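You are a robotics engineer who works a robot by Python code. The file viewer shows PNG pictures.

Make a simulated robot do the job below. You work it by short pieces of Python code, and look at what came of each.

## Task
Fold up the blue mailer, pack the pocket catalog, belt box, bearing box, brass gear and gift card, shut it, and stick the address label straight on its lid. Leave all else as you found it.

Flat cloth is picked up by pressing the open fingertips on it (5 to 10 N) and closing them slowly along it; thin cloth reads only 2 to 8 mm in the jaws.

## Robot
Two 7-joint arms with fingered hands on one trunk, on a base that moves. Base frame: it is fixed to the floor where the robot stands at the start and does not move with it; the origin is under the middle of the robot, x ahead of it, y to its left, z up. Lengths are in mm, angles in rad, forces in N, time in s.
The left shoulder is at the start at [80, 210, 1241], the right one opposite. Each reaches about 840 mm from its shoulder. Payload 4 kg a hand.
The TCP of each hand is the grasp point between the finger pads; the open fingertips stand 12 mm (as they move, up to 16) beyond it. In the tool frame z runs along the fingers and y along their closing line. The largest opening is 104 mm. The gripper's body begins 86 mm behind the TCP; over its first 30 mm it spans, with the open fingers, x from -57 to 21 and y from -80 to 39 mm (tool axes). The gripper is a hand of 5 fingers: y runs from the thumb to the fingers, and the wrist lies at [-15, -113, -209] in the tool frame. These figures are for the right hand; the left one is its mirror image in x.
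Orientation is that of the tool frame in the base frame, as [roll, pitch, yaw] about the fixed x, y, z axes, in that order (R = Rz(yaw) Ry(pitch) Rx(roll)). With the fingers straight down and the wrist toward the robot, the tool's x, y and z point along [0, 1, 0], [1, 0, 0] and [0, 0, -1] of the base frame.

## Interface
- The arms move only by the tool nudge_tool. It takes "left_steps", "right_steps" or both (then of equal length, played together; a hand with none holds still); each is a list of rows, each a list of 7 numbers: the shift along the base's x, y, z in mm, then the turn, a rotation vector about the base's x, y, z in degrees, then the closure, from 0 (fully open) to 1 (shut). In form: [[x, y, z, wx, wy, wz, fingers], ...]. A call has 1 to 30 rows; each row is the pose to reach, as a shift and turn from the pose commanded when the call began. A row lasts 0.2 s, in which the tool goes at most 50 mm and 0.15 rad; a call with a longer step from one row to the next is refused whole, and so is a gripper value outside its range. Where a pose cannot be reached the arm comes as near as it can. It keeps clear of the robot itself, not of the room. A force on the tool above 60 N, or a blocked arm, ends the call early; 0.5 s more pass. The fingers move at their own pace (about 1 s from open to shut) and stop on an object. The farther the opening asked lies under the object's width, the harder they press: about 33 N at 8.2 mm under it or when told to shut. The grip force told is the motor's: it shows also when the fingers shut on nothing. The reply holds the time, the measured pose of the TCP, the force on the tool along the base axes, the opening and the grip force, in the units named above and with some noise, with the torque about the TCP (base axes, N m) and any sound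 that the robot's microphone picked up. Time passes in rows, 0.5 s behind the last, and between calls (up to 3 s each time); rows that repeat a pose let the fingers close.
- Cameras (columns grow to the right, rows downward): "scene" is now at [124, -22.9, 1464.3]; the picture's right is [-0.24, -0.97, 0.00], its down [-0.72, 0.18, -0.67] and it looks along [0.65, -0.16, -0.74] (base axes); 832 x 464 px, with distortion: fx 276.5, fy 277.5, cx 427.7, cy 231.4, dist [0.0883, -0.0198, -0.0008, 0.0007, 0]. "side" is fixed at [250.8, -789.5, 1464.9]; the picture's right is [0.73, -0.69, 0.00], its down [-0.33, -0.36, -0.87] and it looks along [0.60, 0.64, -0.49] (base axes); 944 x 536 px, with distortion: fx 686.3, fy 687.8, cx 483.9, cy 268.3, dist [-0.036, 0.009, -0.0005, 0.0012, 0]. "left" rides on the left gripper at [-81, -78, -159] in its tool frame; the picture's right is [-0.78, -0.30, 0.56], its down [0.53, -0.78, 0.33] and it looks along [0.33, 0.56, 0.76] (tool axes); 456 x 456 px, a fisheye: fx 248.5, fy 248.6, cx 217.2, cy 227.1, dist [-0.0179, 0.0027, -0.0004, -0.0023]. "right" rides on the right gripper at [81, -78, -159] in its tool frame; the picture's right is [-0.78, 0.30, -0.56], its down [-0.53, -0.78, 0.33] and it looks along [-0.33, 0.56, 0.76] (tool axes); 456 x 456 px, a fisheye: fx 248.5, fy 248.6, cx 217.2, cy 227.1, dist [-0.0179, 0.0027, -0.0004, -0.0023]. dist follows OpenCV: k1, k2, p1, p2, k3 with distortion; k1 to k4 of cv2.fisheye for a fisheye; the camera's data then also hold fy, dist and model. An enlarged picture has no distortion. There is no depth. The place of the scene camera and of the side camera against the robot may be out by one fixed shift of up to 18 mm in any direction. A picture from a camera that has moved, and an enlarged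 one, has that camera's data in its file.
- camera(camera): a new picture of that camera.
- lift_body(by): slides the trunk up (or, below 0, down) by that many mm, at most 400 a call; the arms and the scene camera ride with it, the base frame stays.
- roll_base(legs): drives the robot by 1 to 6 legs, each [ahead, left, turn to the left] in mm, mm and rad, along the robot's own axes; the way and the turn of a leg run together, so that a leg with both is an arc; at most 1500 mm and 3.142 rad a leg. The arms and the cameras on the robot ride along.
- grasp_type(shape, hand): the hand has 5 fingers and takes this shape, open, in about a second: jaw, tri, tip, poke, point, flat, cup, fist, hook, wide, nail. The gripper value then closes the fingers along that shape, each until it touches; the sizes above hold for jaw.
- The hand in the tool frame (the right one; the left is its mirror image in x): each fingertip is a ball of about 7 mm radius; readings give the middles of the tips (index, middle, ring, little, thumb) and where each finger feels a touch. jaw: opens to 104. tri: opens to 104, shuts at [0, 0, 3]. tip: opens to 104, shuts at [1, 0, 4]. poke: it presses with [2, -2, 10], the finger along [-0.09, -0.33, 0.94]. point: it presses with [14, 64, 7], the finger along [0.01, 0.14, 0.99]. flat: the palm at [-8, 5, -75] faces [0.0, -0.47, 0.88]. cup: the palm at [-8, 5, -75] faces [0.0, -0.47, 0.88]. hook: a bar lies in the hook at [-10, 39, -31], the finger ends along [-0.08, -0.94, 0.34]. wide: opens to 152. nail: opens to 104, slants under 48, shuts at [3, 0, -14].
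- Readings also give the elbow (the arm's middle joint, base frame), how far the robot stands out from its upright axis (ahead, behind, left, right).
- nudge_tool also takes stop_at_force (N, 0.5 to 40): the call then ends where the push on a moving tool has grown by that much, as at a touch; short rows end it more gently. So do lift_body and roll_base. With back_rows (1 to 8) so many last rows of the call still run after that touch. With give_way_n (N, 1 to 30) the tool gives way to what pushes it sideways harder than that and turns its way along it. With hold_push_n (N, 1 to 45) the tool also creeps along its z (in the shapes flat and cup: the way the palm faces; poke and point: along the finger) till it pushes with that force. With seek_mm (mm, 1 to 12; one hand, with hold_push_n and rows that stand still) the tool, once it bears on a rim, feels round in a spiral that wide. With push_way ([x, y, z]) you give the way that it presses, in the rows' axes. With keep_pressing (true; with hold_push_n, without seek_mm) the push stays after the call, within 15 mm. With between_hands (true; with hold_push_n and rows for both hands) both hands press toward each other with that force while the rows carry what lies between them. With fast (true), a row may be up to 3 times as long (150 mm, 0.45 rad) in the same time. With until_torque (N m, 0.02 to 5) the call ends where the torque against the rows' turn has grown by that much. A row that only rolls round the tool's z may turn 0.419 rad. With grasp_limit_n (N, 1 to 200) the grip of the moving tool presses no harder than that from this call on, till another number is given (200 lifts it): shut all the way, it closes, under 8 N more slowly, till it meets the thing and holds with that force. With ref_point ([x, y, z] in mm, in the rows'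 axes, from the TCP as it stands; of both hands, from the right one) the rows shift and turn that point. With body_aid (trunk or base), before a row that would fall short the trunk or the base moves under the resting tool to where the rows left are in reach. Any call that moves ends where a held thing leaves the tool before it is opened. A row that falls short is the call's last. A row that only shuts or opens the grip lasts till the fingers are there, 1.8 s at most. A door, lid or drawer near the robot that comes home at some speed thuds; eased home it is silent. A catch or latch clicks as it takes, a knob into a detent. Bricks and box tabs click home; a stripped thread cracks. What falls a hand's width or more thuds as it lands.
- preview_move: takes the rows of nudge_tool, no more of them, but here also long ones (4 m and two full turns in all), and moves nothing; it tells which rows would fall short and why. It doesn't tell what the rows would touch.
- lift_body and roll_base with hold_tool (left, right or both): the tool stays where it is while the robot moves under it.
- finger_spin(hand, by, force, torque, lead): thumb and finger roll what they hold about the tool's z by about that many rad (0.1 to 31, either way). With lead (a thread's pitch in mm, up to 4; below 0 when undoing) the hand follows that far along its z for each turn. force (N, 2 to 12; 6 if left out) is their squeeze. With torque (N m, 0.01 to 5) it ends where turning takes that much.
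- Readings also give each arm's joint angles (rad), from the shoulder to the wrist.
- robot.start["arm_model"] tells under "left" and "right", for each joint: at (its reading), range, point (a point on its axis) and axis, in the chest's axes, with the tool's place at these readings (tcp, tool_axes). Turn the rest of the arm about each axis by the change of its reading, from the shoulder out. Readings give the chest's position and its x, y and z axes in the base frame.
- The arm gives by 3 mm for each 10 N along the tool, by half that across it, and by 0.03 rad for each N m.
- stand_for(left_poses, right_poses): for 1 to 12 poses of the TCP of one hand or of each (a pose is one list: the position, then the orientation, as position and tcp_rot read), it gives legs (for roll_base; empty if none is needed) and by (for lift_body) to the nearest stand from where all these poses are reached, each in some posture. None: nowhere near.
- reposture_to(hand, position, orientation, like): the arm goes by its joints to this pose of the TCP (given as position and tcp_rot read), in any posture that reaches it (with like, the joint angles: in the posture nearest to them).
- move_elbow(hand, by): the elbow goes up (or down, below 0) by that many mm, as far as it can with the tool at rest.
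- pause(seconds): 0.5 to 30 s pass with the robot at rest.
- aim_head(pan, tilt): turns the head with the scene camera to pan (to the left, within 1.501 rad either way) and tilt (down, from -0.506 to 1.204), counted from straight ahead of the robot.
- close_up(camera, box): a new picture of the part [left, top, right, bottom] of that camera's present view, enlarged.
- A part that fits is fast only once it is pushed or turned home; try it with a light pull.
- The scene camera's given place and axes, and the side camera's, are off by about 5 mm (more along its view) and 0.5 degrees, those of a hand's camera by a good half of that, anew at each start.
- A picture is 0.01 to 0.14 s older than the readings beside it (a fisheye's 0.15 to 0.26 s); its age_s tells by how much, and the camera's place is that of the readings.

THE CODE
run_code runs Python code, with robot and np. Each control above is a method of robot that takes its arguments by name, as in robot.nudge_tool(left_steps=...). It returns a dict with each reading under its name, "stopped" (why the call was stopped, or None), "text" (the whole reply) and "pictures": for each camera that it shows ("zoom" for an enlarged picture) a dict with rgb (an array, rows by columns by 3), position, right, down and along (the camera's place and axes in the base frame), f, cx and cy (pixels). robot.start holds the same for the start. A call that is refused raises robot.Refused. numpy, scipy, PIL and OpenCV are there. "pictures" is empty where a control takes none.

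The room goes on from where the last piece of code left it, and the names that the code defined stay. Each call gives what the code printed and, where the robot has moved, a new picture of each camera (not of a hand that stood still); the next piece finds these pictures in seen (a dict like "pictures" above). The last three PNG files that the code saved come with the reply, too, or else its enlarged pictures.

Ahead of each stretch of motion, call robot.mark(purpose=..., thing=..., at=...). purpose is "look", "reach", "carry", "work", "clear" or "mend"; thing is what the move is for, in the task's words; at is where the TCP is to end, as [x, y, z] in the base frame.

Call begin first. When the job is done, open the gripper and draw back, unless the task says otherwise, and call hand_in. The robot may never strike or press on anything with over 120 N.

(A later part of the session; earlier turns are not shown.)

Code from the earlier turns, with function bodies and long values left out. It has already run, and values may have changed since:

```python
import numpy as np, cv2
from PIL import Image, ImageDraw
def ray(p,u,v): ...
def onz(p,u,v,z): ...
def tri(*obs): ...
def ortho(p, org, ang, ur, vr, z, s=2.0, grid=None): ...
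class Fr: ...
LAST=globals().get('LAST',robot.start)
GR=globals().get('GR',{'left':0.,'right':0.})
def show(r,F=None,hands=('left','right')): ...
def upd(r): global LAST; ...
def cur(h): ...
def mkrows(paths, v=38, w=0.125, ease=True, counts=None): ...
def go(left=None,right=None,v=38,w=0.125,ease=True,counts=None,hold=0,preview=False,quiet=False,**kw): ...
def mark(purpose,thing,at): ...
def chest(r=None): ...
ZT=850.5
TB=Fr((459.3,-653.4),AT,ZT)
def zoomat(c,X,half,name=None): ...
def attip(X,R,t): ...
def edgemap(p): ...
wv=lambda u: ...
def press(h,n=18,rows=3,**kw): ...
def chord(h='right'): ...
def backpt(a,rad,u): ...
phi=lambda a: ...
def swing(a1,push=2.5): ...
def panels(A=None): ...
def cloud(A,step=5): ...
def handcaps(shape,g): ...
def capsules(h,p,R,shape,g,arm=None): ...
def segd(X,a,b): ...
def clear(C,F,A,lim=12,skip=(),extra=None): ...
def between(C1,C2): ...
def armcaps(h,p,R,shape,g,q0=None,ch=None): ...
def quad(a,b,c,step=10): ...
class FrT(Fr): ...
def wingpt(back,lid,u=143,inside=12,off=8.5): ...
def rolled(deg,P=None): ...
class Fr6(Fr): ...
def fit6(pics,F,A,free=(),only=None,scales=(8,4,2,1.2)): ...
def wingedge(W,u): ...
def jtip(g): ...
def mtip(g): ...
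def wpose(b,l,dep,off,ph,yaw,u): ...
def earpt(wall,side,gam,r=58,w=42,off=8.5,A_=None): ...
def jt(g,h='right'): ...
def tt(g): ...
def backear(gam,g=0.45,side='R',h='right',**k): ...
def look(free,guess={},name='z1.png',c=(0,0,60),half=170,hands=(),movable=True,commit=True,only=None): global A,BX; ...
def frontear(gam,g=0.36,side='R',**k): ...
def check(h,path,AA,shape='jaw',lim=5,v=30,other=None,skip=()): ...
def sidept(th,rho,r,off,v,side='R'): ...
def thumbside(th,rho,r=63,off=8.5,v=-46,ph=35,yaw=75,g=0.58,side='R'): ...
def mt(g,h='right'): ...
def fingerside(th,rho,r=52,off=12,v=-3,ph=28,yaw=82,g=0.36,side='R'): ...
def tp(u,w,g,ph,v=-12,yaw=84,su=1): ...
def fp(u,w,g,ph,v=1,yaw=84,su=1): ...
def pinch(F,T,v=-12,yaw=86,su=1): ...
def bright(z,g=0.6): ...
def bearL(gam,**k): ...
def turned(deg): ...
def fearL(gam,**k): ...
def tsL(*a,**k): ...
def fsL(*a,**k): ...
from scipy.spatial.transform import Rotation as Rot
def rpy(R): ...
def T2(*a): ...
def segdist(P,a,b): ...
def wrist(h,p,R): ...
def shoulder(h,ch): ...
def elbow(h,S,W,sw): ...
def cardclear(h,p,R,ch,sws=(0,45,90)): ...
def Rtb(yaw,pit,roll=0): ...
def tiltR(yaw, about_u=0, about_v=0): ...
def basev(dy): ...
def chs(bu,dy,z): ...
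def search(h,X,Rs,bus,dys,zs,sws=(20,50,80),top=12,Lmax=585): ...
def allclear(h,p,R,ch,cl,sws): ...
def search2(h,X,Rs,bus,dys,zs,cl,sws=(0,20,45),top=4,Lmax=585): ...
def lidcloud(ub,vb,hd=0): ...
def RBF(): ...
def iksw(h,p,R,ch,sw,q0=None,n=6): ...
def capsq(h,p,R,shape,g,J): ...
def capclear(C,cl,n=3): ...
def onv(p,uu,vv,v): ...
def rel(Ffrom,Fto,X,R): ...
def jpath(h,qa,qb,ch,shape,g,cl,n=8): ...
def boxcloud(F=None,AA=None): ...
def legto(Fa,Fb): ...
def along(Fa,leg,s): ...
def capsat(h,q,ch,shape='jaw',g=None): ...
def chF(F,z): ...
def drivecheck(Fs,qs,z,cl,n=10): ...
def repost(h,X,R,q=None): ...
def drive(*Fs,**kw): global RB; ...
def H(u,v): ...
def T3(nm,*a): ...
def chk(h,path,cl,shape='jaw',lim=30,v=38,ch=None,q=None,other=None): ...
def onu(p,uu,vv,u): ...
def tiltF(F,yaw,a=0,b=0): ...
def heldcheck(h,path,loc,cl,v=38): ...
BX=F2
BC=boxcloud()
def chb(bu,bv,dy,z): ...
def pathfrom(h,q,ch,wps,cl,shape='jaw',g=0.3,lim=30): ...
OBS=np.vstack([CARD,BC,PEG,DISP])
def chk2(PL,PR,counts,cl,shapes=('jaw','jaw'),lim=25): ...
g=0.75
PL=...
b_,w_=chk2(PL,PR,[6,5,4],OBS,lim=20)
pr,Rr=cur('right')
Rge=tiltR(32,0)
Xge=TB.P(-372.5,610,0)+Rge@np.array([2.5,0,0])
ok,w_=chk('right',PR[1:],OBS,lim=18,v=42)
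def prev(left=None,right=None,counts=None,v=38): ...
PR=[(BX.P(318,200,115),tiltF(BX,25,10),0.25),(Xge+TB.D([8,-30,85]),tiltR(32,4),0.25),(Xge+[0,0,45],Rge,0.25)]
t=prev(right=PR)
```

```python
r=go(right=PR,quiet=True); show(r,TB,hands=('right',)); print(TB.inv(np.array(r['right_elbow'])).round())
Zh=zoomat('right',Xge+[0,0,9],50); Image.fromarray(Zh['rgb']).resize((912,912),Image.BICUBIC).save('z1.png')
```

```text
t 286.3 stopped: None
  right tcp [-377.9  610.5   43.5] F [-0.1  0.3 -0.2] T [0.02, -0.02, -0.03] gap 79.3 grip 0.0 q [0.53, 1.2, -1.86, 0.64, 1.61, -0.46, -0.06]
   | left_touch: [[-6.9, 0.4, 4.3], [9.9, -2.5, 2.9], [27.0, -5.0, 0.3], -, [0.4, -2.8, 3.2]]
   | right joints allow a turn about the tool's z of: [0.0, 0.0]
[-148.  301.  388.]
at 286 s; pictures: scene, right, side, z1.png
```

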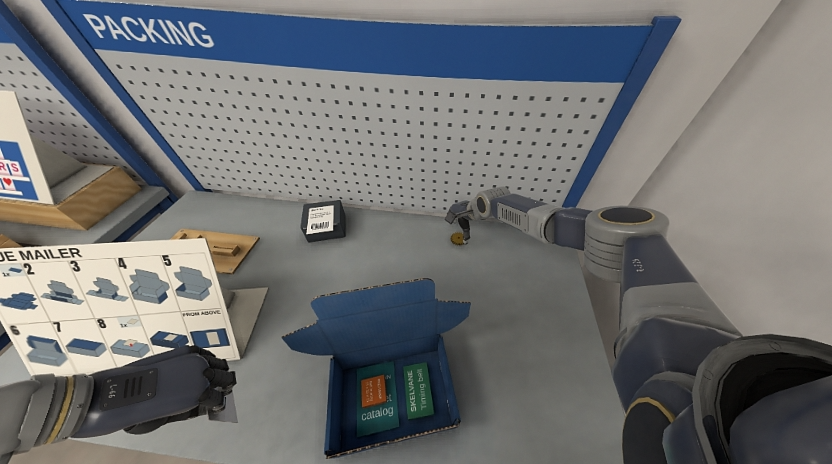

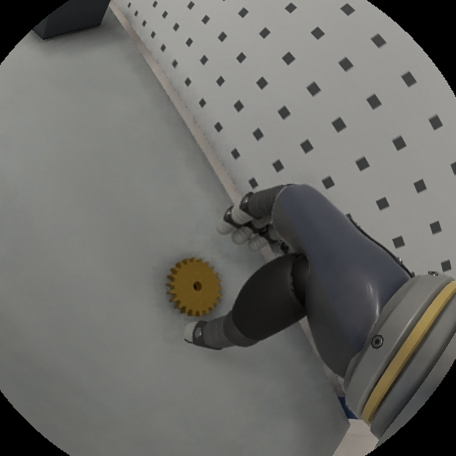

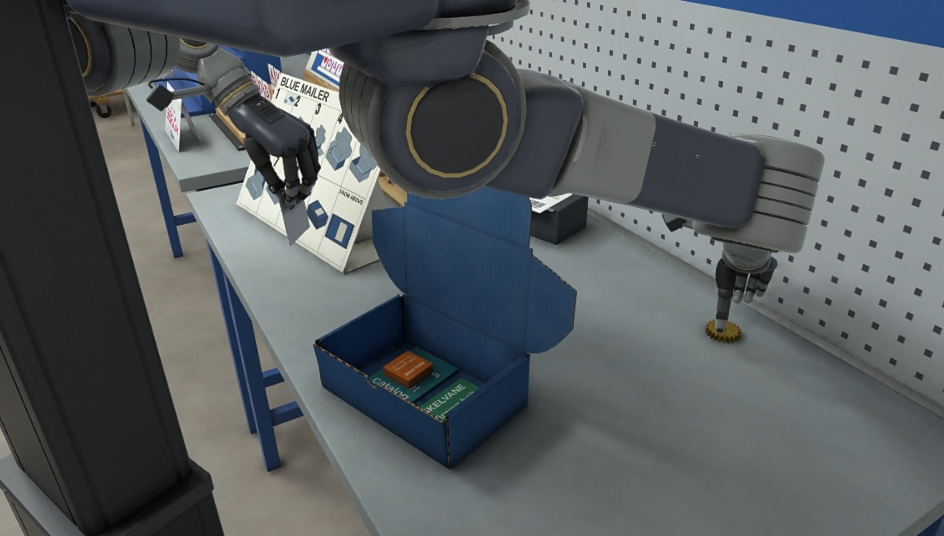

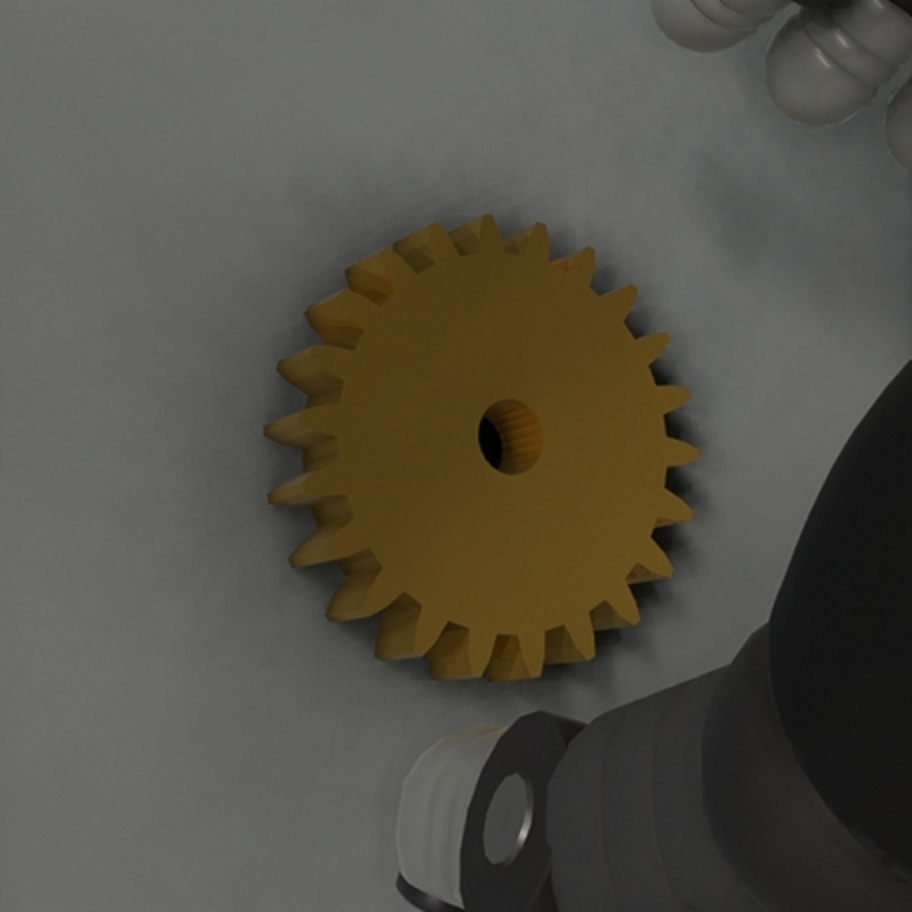

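```python
c=TB.inv(onz(*H(511,436),ZT+9)); print(c.round(1))
Xge=TB.P(c[0],c[1],0)+Rge@np.array([3,0,0])
P=[(Xge+[0,0,22],Rge,0.25),(Xge+[0,0,11],Rge,0.25)]
t=prev(right=P); print(t[:60])
if 'every row' in t and np.linalg.norm(c[:2]-[-372.5,610])<8:
    r=go(right=P,counts=[1,2],quiet=True); show(r,TB,hands=('right',))
    mark('work','brass gear',Xge+[0,0,11])
    dz=0 if r['right_wrist_force'][2]>1.5 else -1.5
    r=upd(robot.nudge_tool(right_steps=[[0,0,dz,0,0,0,0.3],[0,0,dz,0,0,0,0.75],[0,0,dz,0,0,0,0.75]],grasp_limit_n=22)); GR['right']=0.75; show(r,TB,hands=('right',))
Image.fromarray(np.zeros((8,8,3),np.uint8)).save('z1.png')
```

```text
[-370.2  611.1    9. ]
every row is in reach
right fingertips at the last pose, as 
t 288.0 stopped: None
  right tcp [-370.1  609.4   12.7] F [-0.   0.6  0.3] T [-0.01, 0.01, -0.02] gap 79.3 grip 0.1 q [0.5, 1.12, -1.79, 0.54, 1.64, -0.44, -0.19]
   | left_touch: [[-6.6, -1.3, 3.8], [10.5, -1.7, 2.7], [26.8, -3.9, -0.2], -, [0.6, -2.1, 3.2]]
   | right joints allow a turn about the tool's z of: [0.0, 0.0]
t 289.3 stopped: None
  right tcp [-370.4  609.1   11.2] F [ 0.3 -0.8  2.2] T [0.02, 0.0, 0.02] gap 44.8 grip 22.1 q [0.5, 1.12, -1.78, 0.53, 1.65, -0.44, -0.2]
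   | left_mean force: [-0.18, -0.4, 0.14]
   | left_touch: [[-6.8, -0.7, 3.2], [9.9, -1.5, 3.3], [26.1, -4.2, -0.2], -, [1.6, -2.6, 3.6]]
   | right_mean force: [0.24, -0.12, 1.13]
   | right_touch: [[6.0, 28.0, 6.0], [-8.7, 24.1, 5.1], -, -, [0.1, -26.7, 5.1]]
   | right joints allow a turn about the tool's z of: [0.0, 0.0]
at 289 s; pictures: scene, right, side, z1.png
```

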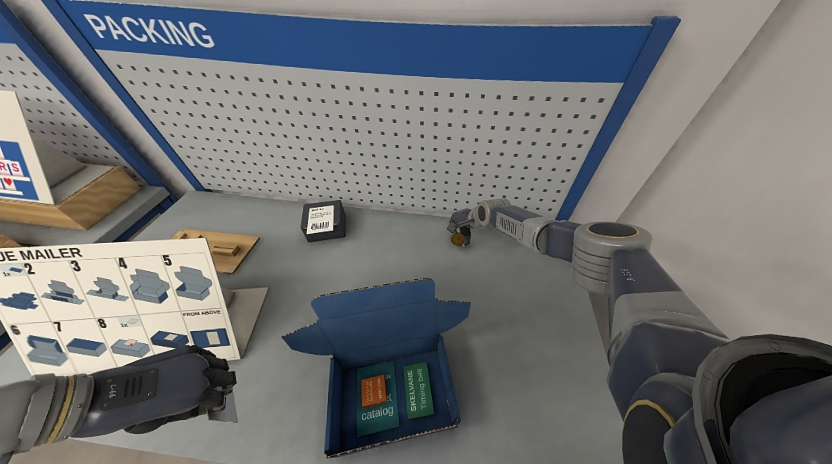

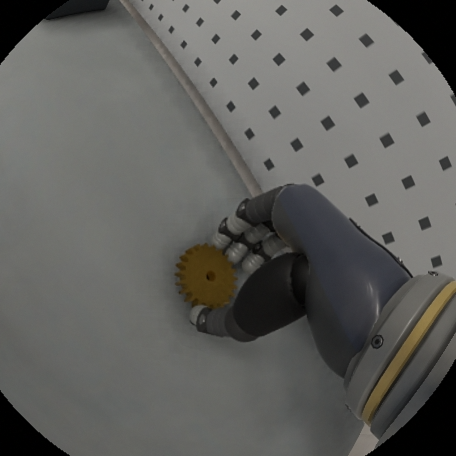

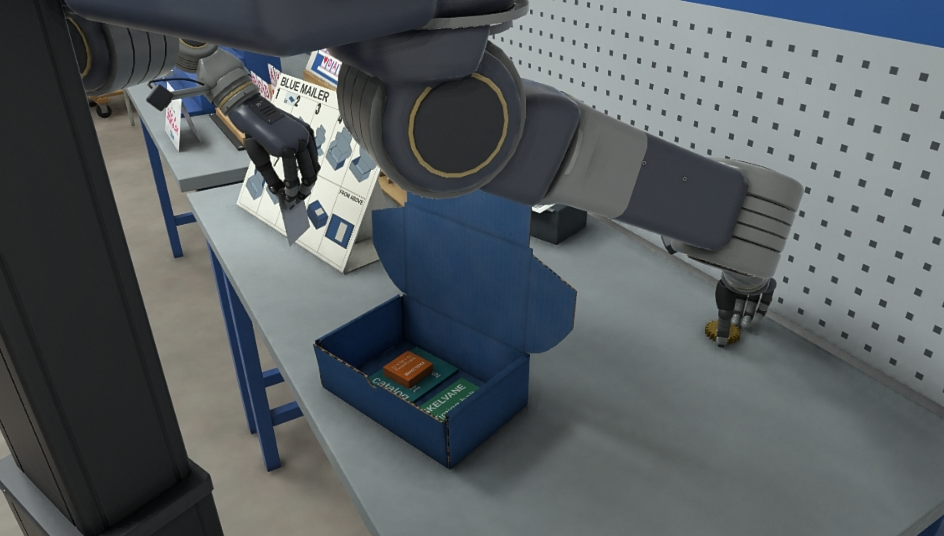

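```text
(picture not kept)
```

```python
pr,Rr=cur('right'); g=0.75
SC=Fr(BX.P(0,-505,0)[:2],BX.a,ZT)
mark('carry','brass gear',BX.P(53,15,26))
P=[(pr+[0,0,20],Rr,g),(pr+[0,0,100]+BX.D([25,-35,0]),tiltF(BX,25,4),g)]
r=go(right=P,counts=[2,3],quiet=True); show(r,BX,hands=('right',))
if not r['stopped'] and r['right_finger_gap']>40:
    qs={h:LAST[h+'_joint angles'] for h in('left','right')}; Fa=RBF(); leg=legto(Fa,SC); print(leg)
    worst=min(capclear(capsat(h,q_,chF(along(Fa,leg,s),r['chest position'][2])),OBS,1)[0] for h,q_ in qs.items() for s in np.linspace(0,1,11)); print(worst)
    if worst[0]>25:
        r=drive(SC); show(r,BX)
        PR=[(BX.P(285,50,130),tiltF(BX,45,6),g),(BX.P(205,-20,135),tiltF(BX,72,7),g),(BX.P(70,-2,130),tiltF(BX,90,5),g),(BX.P(52,12,85),tiltF(BX,90,3),g),(BX.P(52,14,34),tiltF(BX,90,2),g)]
        print(prev(right=PR)[:200]); chk('right',PR,OBS,lim=15)
pc=zoomat('scene',BX.P(0,0,20),130); o=ortho(pc,BX.P(0,0,0)[:2],BX.a,(-130,130),(-90,90),ZT+14,s=3,grid=20); Image.fromarray(bright({'rgb':o})).save('z1.png')
```

```text
t 291.0 stopped: None
  right tcp [285.3 375.2 110.9] F [ 0.6  0.2 -1.4] T [-0.05, 0.02, 0.03] gap 31.7 grip 22.1 q [0.83, 1.32, -1.85, 1.02, 1.63, -0.5, -0.24]
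   | left_touch: [[-7.0, 0.2, 3.6], [10.0, -2.2, 2.3], [27.6, -3.0, 1.5], -, [-0.4, -3.5, 2.7]]
   | right_touch: [[6.6, 22.0, 4.2], [-11.1, 18.7, 4.7], -, -, [-3.4, -28.6, 11.2]]
   | right joints allow a turn about the tool's z of: [0.0, 0.0]
at 291 s; pictures: scene, right, side, z1.png
```

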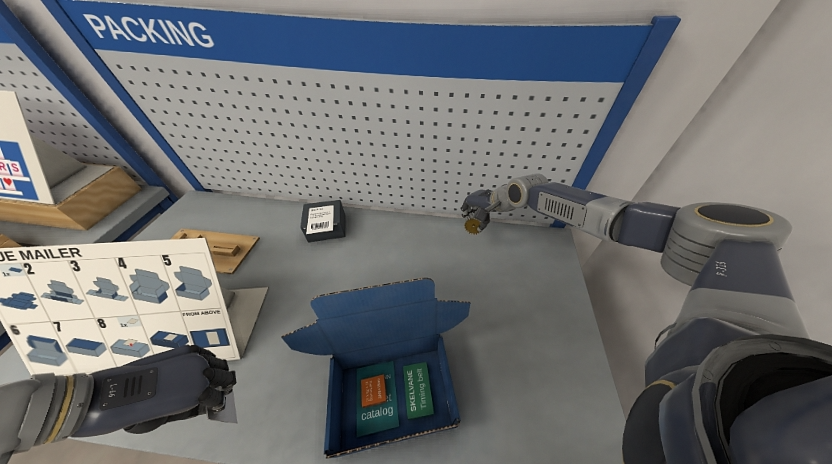

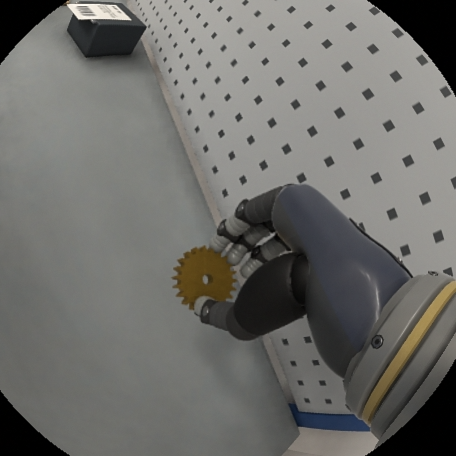

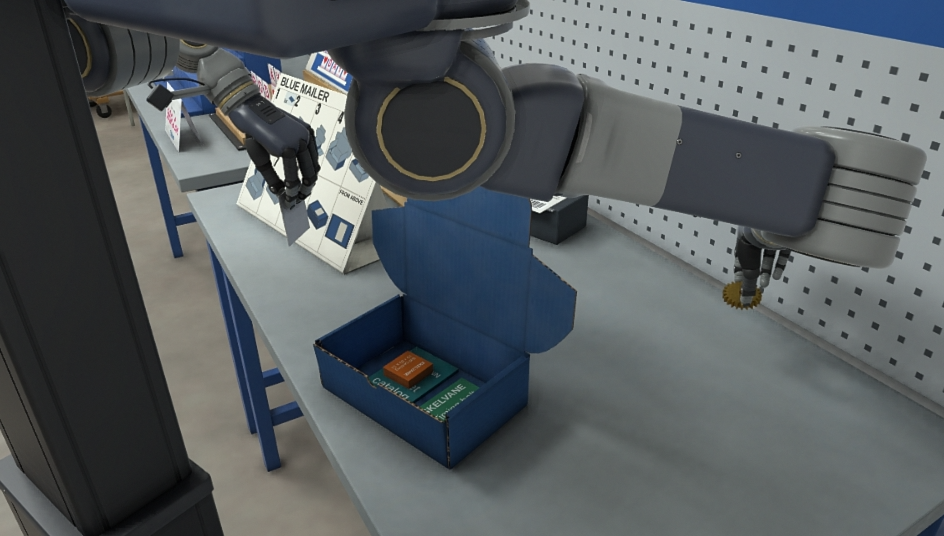

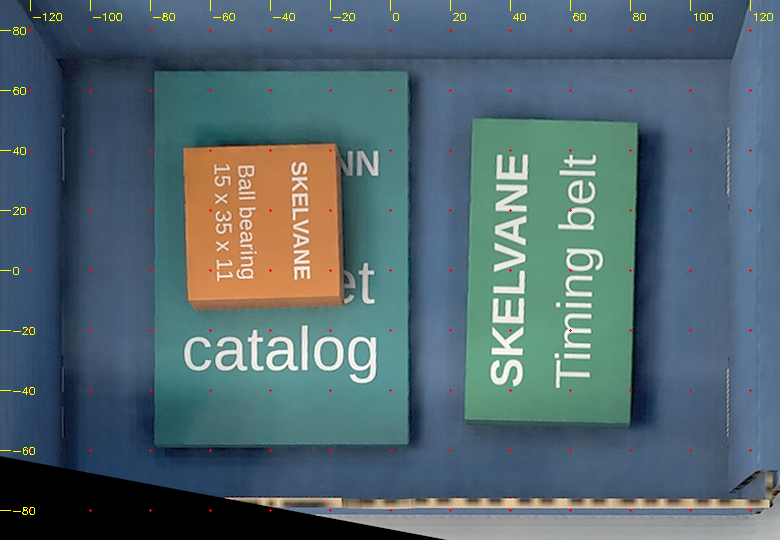

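```python
pr,Rr=cur('right')
a=zoomat('right',pr+[0,0,-10],45); b=zoomat('side',pr+[0,0,-5],50); c=zoomat('scene',pr+[0,0,-5],55); d=zoomat('left',pr+[0,0,-5],60)
Image.fromarray(np.hstack([bright(a),bright(d)])).resize((1368,684),Image.BICUBIC).save('z1.png'); Image.fromarray(bright(b)).save('z2.png'); Image.fromarray(bright(c)).save('z3.png')
print(LAST['right_fingertips'])
```

```text
[[6.9, 26.5, 3.9], [-11.1, 22.7, 3.9], [-27.4, 19.0, 0.6], [-43.4, 21.7, -11.7], [-0.5, -26.0, 3.2]]
at 291 s; pictures: z1.png, z2.png, z3.png
```

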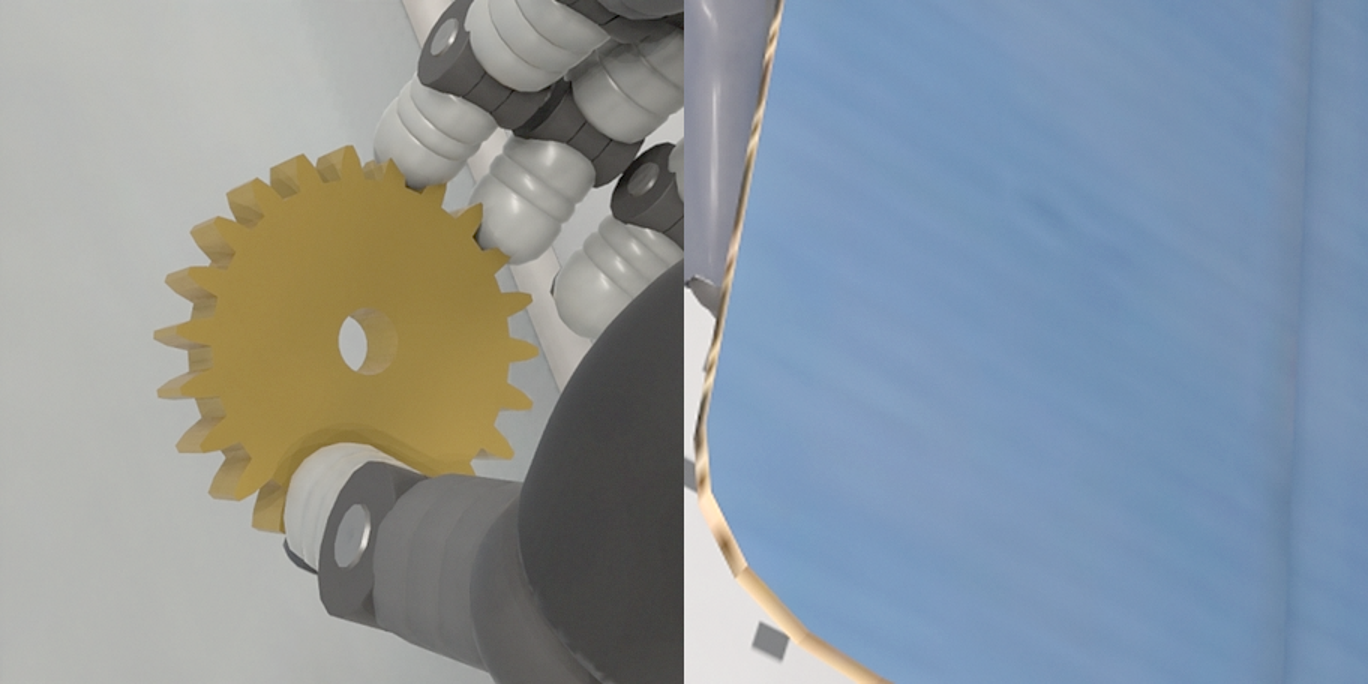

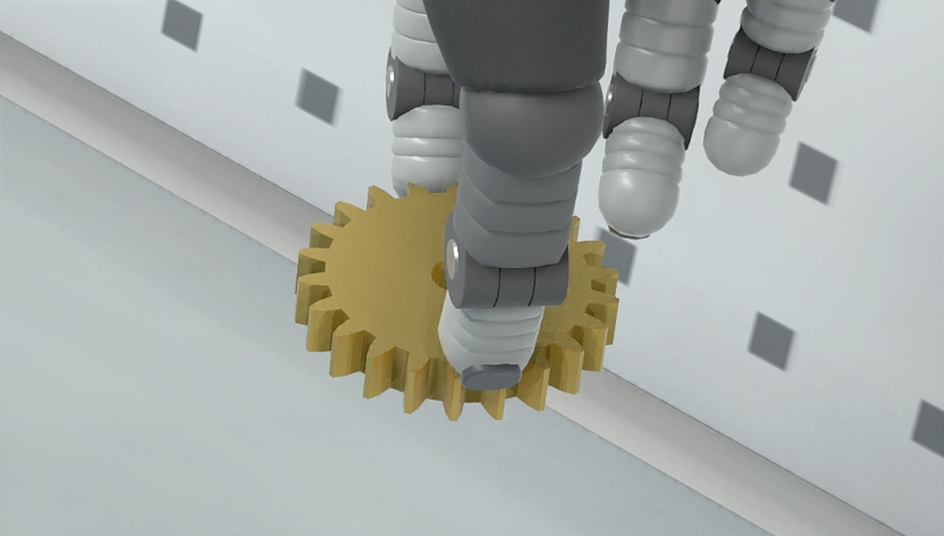

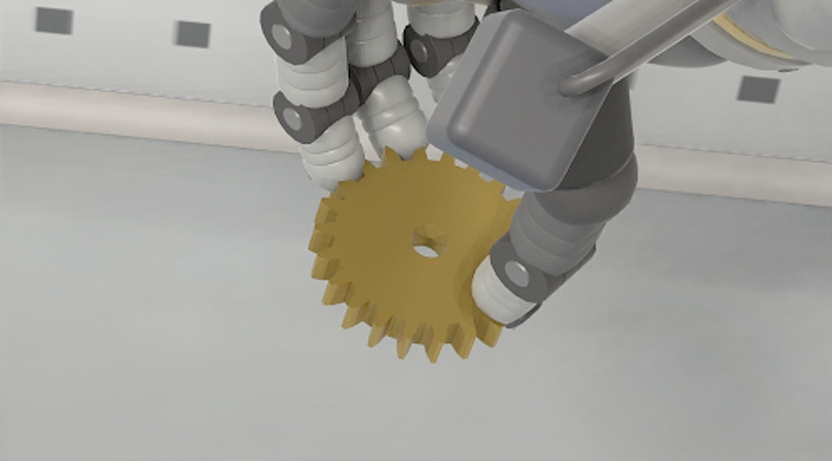

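```python
r=upd(robot.pause(seconds=2)); print(r['right_finger_gap'],r['right_grip_force'],r['right_fingertips'],r['right_touch'],r['right_mean force'])
a2=zoomat('right',pr+[0,0,-10],45); b2=zoomat('side',pr+[0,0,-5],50)
Image.fromarray(np.hstack([bright(a2),np.abs(a2['rgb'].astype(int)-a['rgb'].astype(int)).clip(0,63).astype(np.uint8)*4])).save('z1.png')
```

```text
31.7 21.8 [[6.9, 26.5, 3.9], [-11.5, 23.9, 4.1], [-27.4, 19.0, 0.6], [-43.4, 21.7, -11.7], [-0.5, -26.0, 3.2]] [[7.6, 23.0, 4.2], [-11.2, 18.7, 3.5], None, None, [-2.5, -27.9, 11.6]] [0.06, -0.09, -1.29]
at 293 s; pictures: scene, side, z1.png
```

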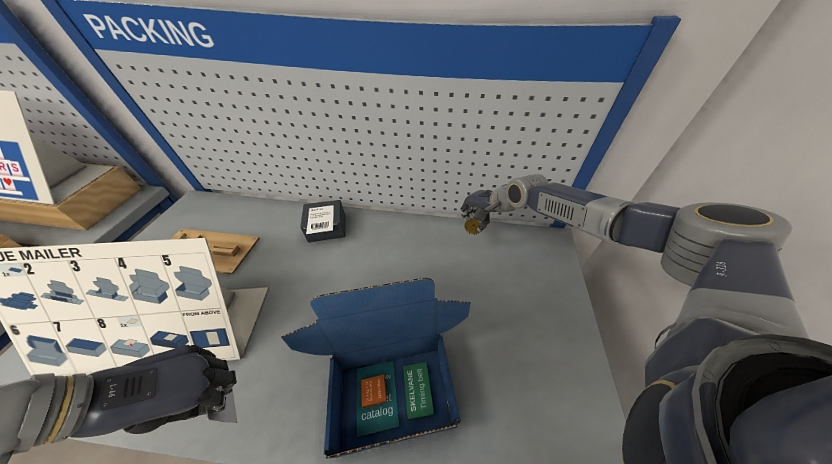

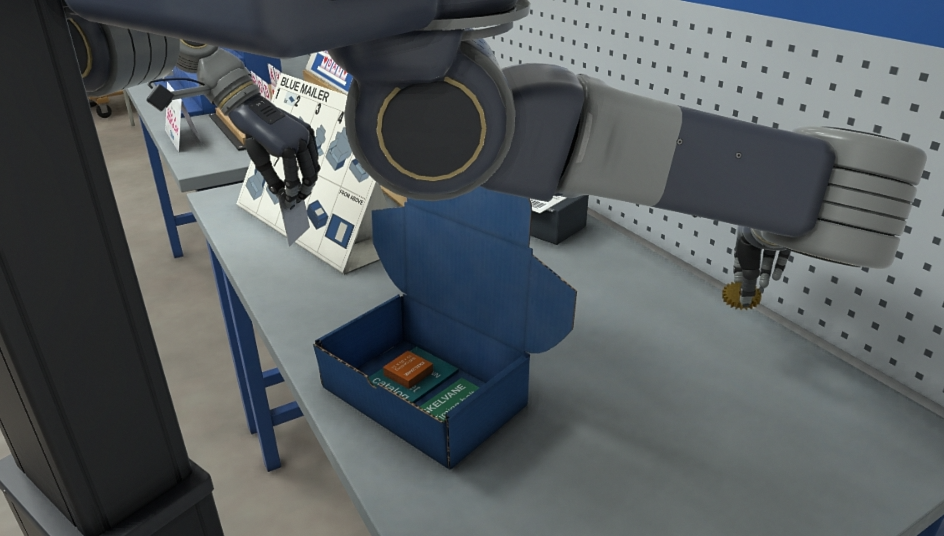

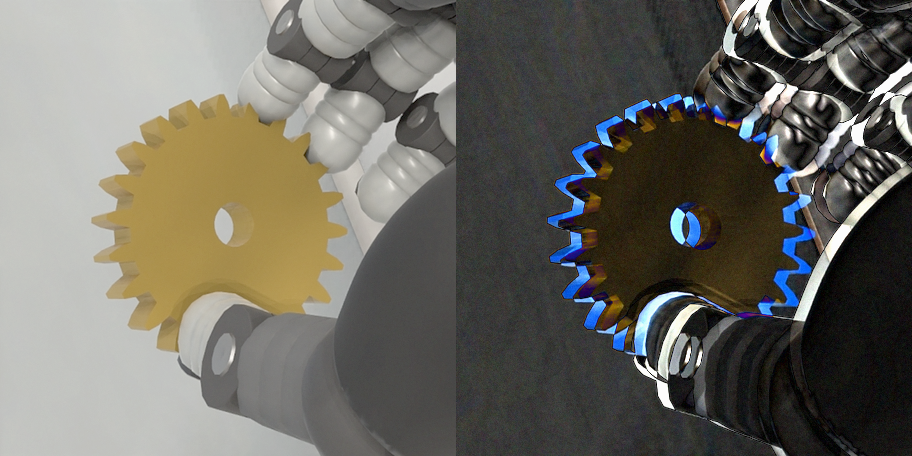

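```python
qs={h:LAST[h+'_joint angles'] for h in('left','right')}; Fa=RBF(); leg=legto(Fa,SC); print(leg)
worst=min(capclear(capsat(h,q_,chF(along(Fa,leg,s),LAST['chest position'][2])),OBS,1)[0] for h,q_ in qs.items() for s in np.linspace(0,1,11)); print(worst)
if worst[0]>25:
    r=drive(SC); show(r,BX)
    PR=[(BX.P(280,45,125),tiltF(BX,45,6),g),(BX.P(205,-20,130),tiltF(BX,72,7),g),(BX.P(70,-2,128),tiltF(BX,90,5),g),(BX.P(50,12,85),tiltF(BX,90,3),g),(BX.P(50,14,44),tiltF(BX,90,2),g)]
    print(prev(right=PR)[:200]); chk('right',PR,OBS,lim=15)
Image.fromarray(np.zeros((8,8,3),np.uint8)).save('z1.png')
```

```text
[-217.31121376542617, 24.000124679397622, -0.05125395564540769]
(73, 'camera')
base [-332.4 -337.8    0. ] 18.5 None t 295.2
t 295.2 stopped: None
  left tcp [-242.1 -213.6  230.9] F [0.7 0.1 0.8] T [0.01, -0.0, -0.01] gap 0.2 grip 10.3 q [1.83, 1.38, -1.72, 2.2, 1.88, -1.13, -1.14]
  right tcp [299.7 144.7 110.6] F [-0.2  0.4 -1.2] T [-0.03, -0.02, 0.05] gap 32.0 grip 21.7 q [0.84, 1.32, -1.86, 1.03, 1.62, -0.5, -0.24]
   | left_touch: [[-7.3, 0.4, 2.9], [10.2, -1.8, 2.6], [26.5, -3.4, 1.5], -, [-0.3, -3.4, 2.9]]
   | right_touch: [[5.2, 23.5, 4.0], [-10.7, 18.5, 3.5], -, -, [-3.8, -28.5, 10.8]]
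every row is in reach
right fingertips at the last pose, as now bent (base frame): [[707.0, -225.0, 890.0], [724.0, -225.0, 891.0], [740.0, -228.0, 895.0], [755.0, -224.0, 908.0], [717.0, -275.0, 891.
rows 14 worst (16, 'palm') end q [0.47, 0.89, -1.35, 1.02, 1.49, -1.07, -1.25] elbow [-104.   29.  297.]
at 295 s; pictures: scene, right, left, side, z1.png
```

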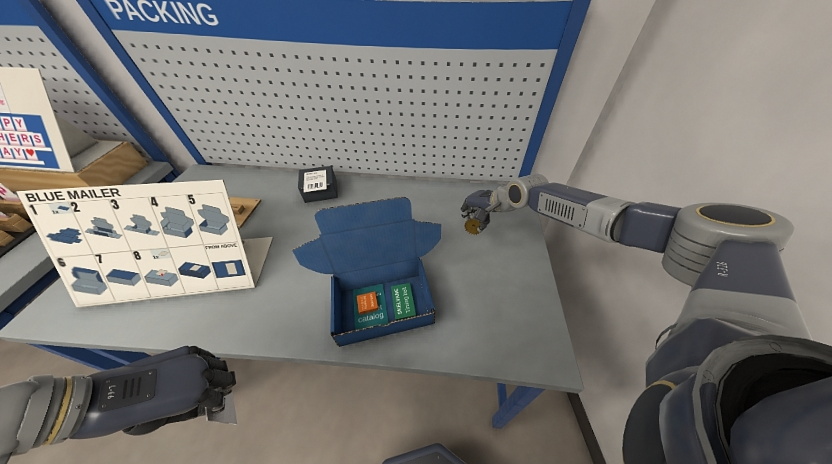

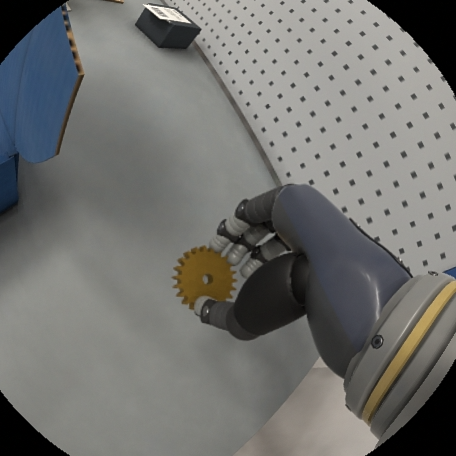

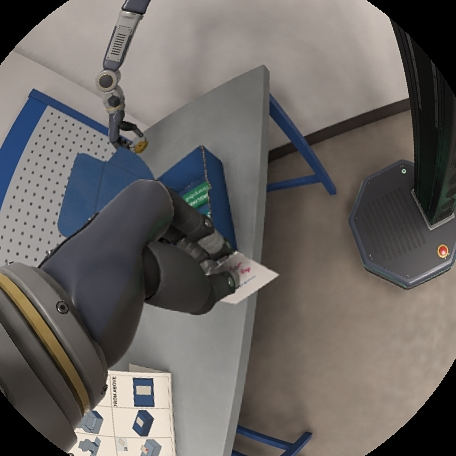

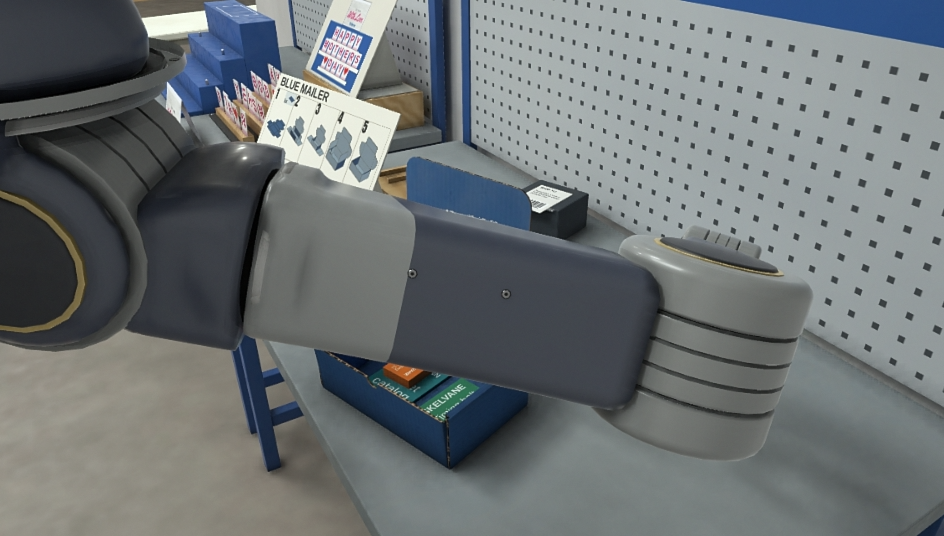

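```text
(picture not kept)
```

```python
PR[-2]=(BX.P(48,12,85),tiltF(BX,90,3),g); PR[-1]=(BX.P(48,14,42),tiltF(BX,90,2),g)
r=go(right=PR,v=33,quiet=True); show(r,BX,hands=('right',))
if not r['stopped']:
    r=upd(robot.nudge_tool(right_steps=[[0,0,-7,0,0,0,g],[0,0,-15,0,0,0,g]],stop_at_force=2.5)); show(r,BX,hands=('right',))
pr,Rr=cur('right'); a=zoomat('right',pr+[0,0,-10],70); Image.fromarray(bright(a)).save('z1.png')
```

```text
t 298.6 stopped: None
  right tcp [48.5 14.3 41.8] F [-0.1  0.3 -0.6] T [0.0, 0.01, -0.02] gap 31.3 grip 21.0 q [0.48, 1.09, -1.73, 1.03, 1.87, -0.86, -1.26]
   | left_touch: [[-7.3, 0.2, 3.5], [10.5, -2.5, 2.6], [26.4, -3.2, 0.9], -, [0.1, -2.2, 2.6]]
   | right_touch: [[5.5, 24.7, 4.3], [-10.3, 21.1, 5.3], -, -, [-4.4, -27.8, 11.0]]
   | right joints allow a turn about the tool's z of: [0.349, -1.047]
t 299.8 stopped: stopped in row 2 (right hand): the force on the tool changed by as much as was asked; the commanded pose now lies on the row's line, as far along as the tool got
  right tcp [48.2 15.5 34.3] F [ 0.4  0.4 -1.5] T [0.03, -0.04, -0.01] gap 31.3 grip 21.0 q [0.47, 1.07, -1.72, 1.01, 1.86, -0.86, -1.28]
   | left_touch: [[-6.8, 0.2, 4.0], [10.7, -2.1, 2.9], [27.4, -2.7, 1.4], -, [0.1, -3.0, 3.0]]
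   | right_touch: [[5.9, 23.7, 4.4], [-11.1, 19.3, 4.2], -, -, [-2.1, -26.1, 10.9]]
   | right joints allow a turn about the tool's z of: [0.349, -1.047]
   | stopped in row 2 (right hand): the force on the tool changed by as much as was asked; the commanded pose now lies on the row's line, as far along as the tool got
at 300 s; pictures: scene, right, side, z1.png
```

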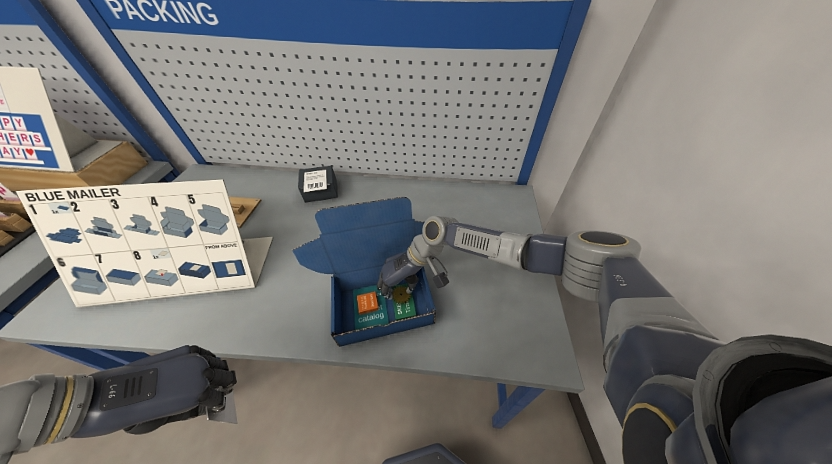

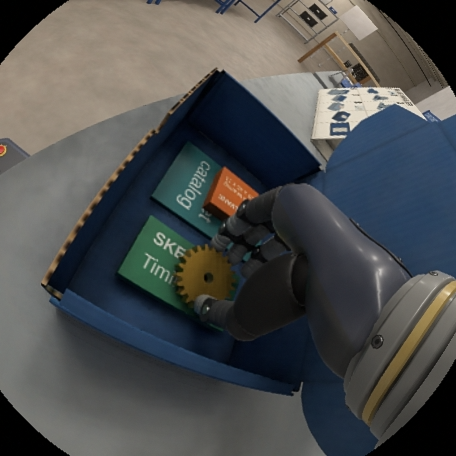

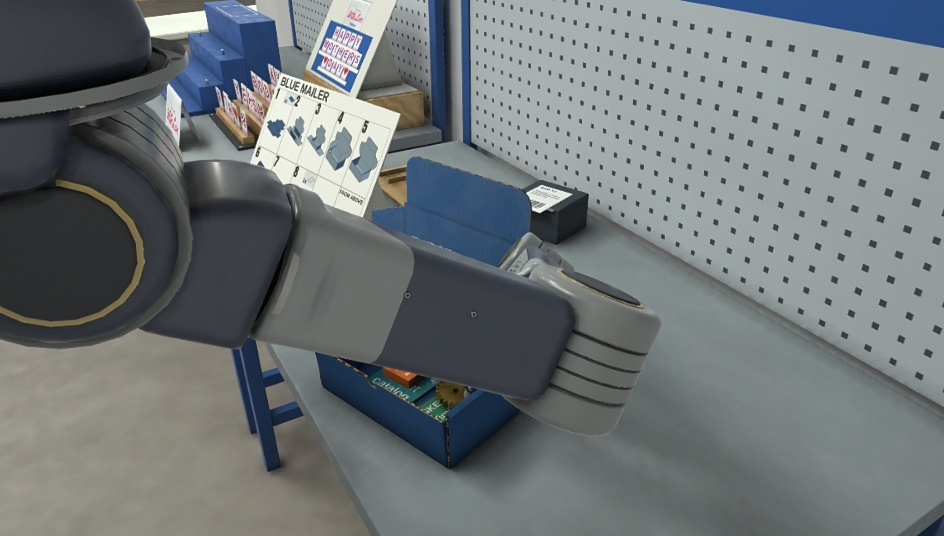

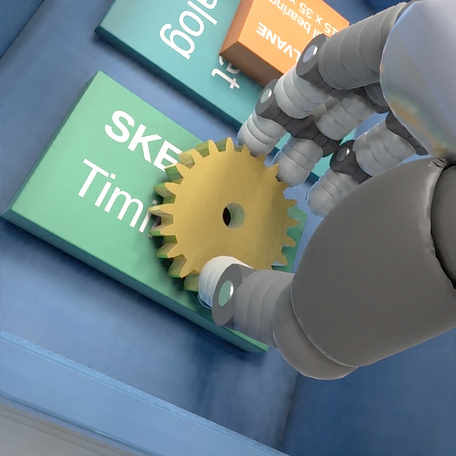

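```python
mark('clear','brass gear',pr+[0,0,50])
P=[(pr+BX.D([-3,0,0]),Rr,0.62),(pr+BX.D([-7,0,1]),Rr,0.5),(pr+BX.D([-7,0,8]),Rr,0.48),(pr+BX.D([-5,-3,45]),Rr,0.45)]
r=go(right=P,counts=[1,2,1,2],quiet=True); show(r,BX,hands=('right',))
a=zoomat('right',BX.P(50,10,20),70); Image.fromarray(bright(a)).save('z1.png')
pl,Rl=cur('left'); zl=zoomat('left',pl+Rl@np.array([0,0,30]),70); zs=zoomat('scene',pl+Rl@np.array([0,0,30]),90)
Image.fromarray(np.hstack([bright(zl),bright(zs)[:456]])).save('z2.png')
```

```text
t 301.8 stopped: None
  right tcp [41.4 11.5 79.4] F [ 0.4 -0.2  0.3] T [-0.01, -0.01, -0.01] gap 56.6 grip 0.0 q [0.5, 1.16, -1.73, 1.14, 1.85, -0.88, -1.16]
   | left_touch: [[-6.5, 0.7, 4.2], [10.4, -2.6, 2.7], [26.8, -3.4, 1.0], -, [0.3, -2.8, 3.5]]
   | right joints allow a turn about the tool's z of: [0.349, -1.571]
at 302 s; pictures: scene, right, side, z1.png, z2.png
```

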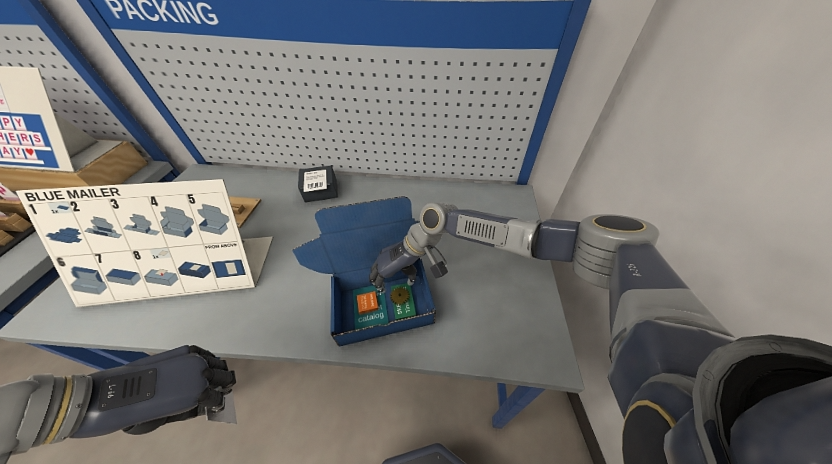

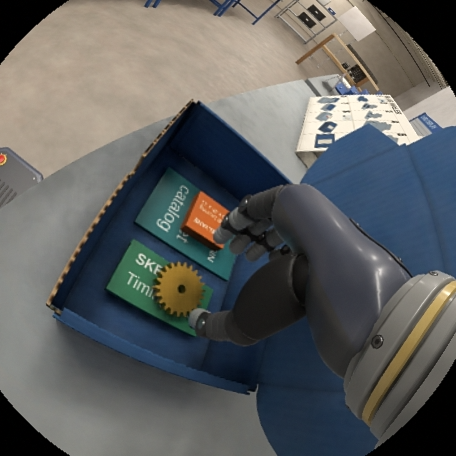

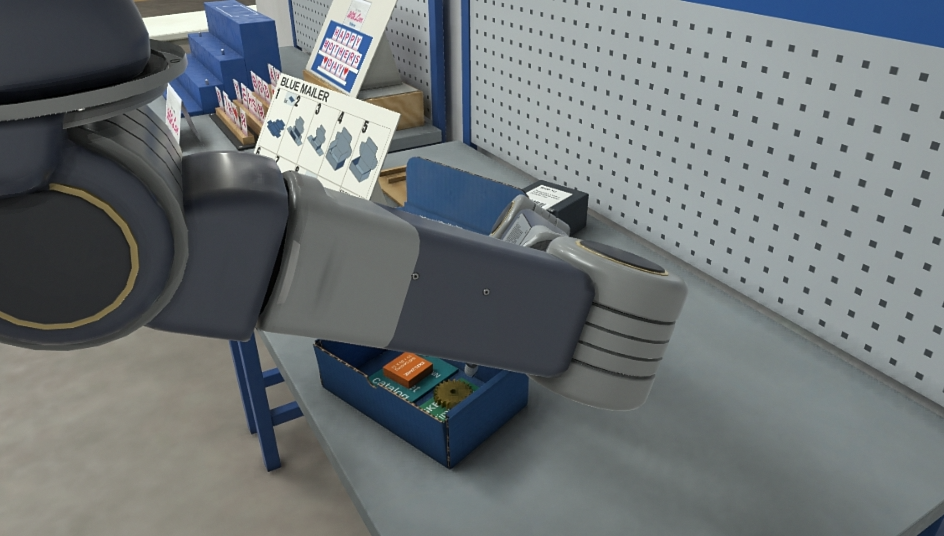

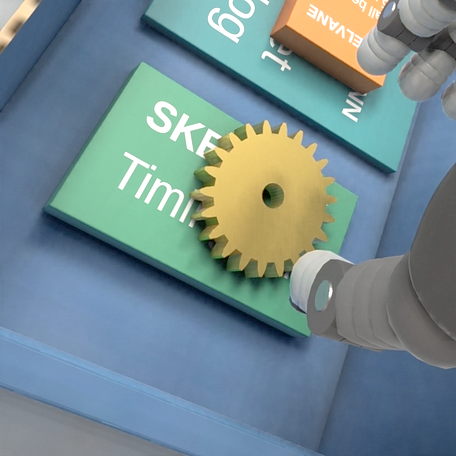

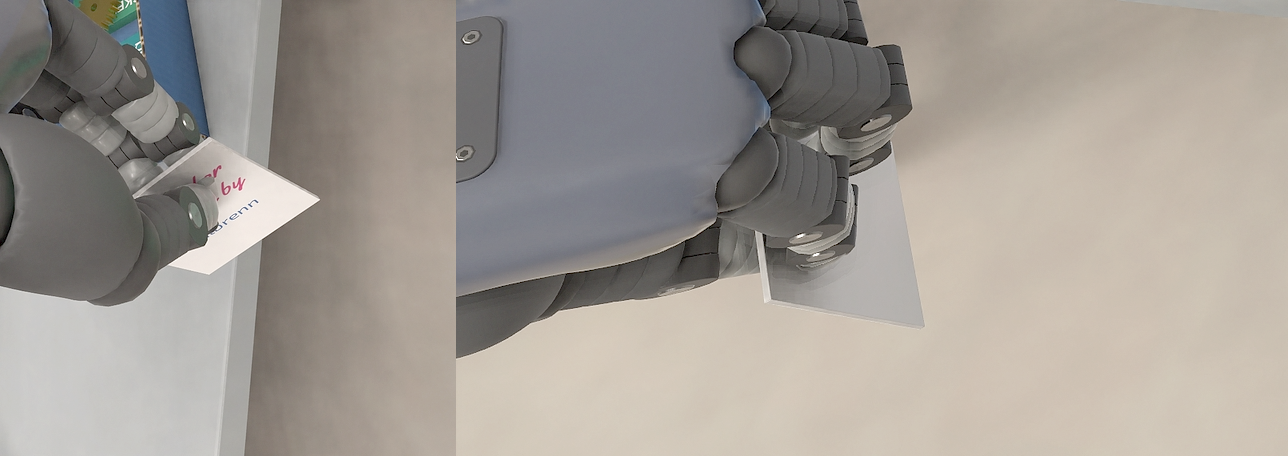

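```python
for a_,b_ in [((210,138),(769-456,302)),((320,199),(924-456,327))]:
    X,e=tri((zl,*a_),(zs,*b_)); print((Rl.T@(X-pl)).round(1),e)
def onplane(p,uu,vv,o,n):
    c=np.array(p['position'],float); d=ray(p,uu,vv); d=d[1] if isinstance(d,tuple) else d
    return c+d*((o-c)@n)/(d@n)
for t in (0,-5,-10,-15):
    n=Rl@np.array([0,np.cos(np.radians(t)),-np.sin(np.radians(t))]); o=pl+Rl@np.array([0,-2,3])
    Q=np.array([Rl.T@(onplane(zl,*uv,o,n)-pl) for uv in [(210,138),(320,199),(209,274)]]); print(t,Q.round(1).tolist(),np.linalg.norm(Q[1]-Q[0]).round(1),np.linalg.norm(Q[2]-Q[1]).round(1))
```

```text
[-22.6  -1.1 -14.1] [1.9, 1.9]
[-22.9  -4.1  67.1] [2.0, 2.0]
0 [[-25.1, -2.0, -15.4], [-23.3, -2.0, 74.0], [41.4, -2.0, 91.5]] 89.4 67.0
-5 [[-24.1, -0.6, -12.8], [-26.9, -6.9, 59.2], [31.9, -8.0, 72.0]] 72.4 60.2
-10 [[-23.3, 0.4, -10.9], [-29.3, -10.2, 49.4], [25.8, -11.9, 59.4]] 61.5 56.0
-15 [[-22.7, 1.3, -9.3], [-31.1, -12.5, 42.4], [21.4, -14.7, 50.5]] 54.1 53.2
at 302 s; pictures: none, as the robot has not moved
```

```python
pr,Rr=cur('right')
PR=[(BX.P(60,-10,135),tiltF(BX,85,5),0.4),(BX.P(200,-70,200),tiltF(BX,55,10),0.2),(BX.P(255,-110,255),tiltF(BX,30,12),0.0),(BX.P(255,-110,255),tiltF(BX,30,12),0.0)]
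th=40; Rt=tiltF(BX,-90,2,th); tipL=np.array([4.5,-4,68.])
Xt=attip(BX.P(-40,13,33),Rt,tipL); print(BX.inv(Xt).round())
PL=[(BX.P(-225,-170,230),tiltF(BX,-78,6),1.0),(BX.P(-110,-50,205),tiltF(BX,-88,5,12),1.0),(Xt+BX.D([-20,-8,70]),tiltF(BX,-90,3,30),1.0),(Xt,Rt,1.0)]
cn=[2,5,4,4]
print(prev(PL,PR,counts=cn)[:330]); chk2(PL,PR,cn,OBS,lim=14); print(heldcheck('left',PL,np.array([[x,-3,z] for x in(-23,32) for z in(30,68)]),BC[BC[:,2]>ZT+8]))
Image.fromarray(np.zeros((8,8,3),np.uint8)).save('z1.png')
```

```text
[ 7.  6. 82.]
every row is in reach
left fingertips at the last pose, as now bent (base frame): [[695.0, -210.0, 927.0], [712.0, -209.0, 929.0], [728.0, -207.0, 932.0], [744.0, -214.0, 942.0], [700.0, -201.0, 936.0]]
right fingertips at the last pose, as now bent (base frame): [[640.0, -444.0, 1106.0], [651.0, -457.0, 1108.0], [660.0, -470.0,
rows 16 between (121, 'wrist', 'index') {'left': (24, 'palm'), 'right': (25, 'thumbtip')} {'left': ([-0.13, 1.24, -1.61, 0.8, 1.3, -1.34, -0.62], [-631.0, -53.0, 389.0]), 'right': ([1.41, 0.34, -0.92, 2.27, 0.86, -1.69, -0.52], [-73.0, -168.0, 201.0])}
39
at 302 s; pictures: scene, side, z1.png
```

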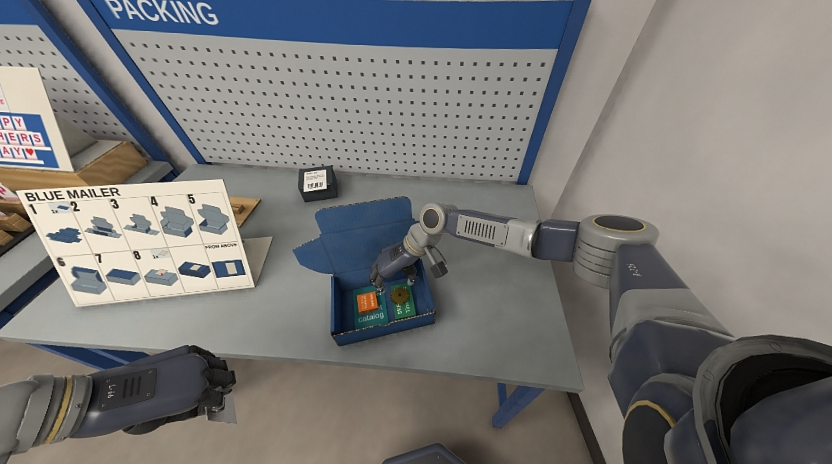

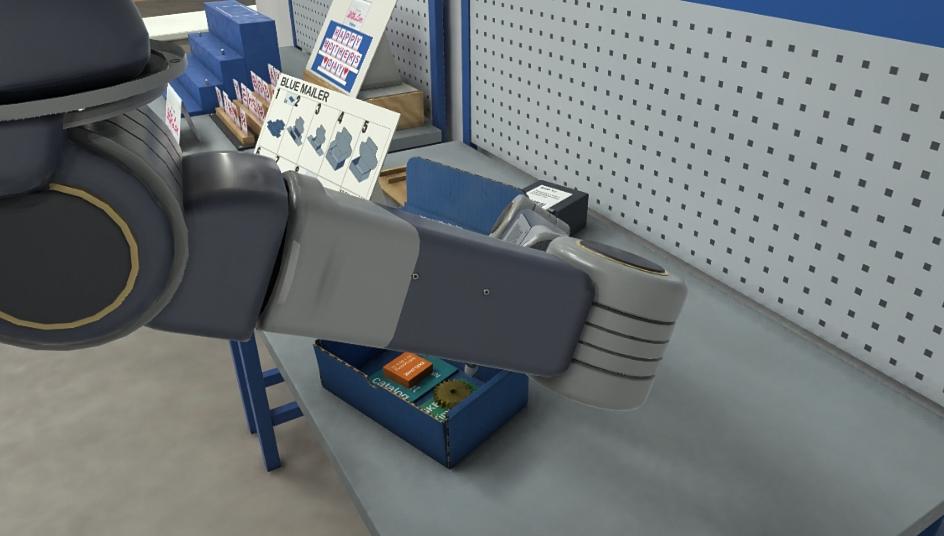

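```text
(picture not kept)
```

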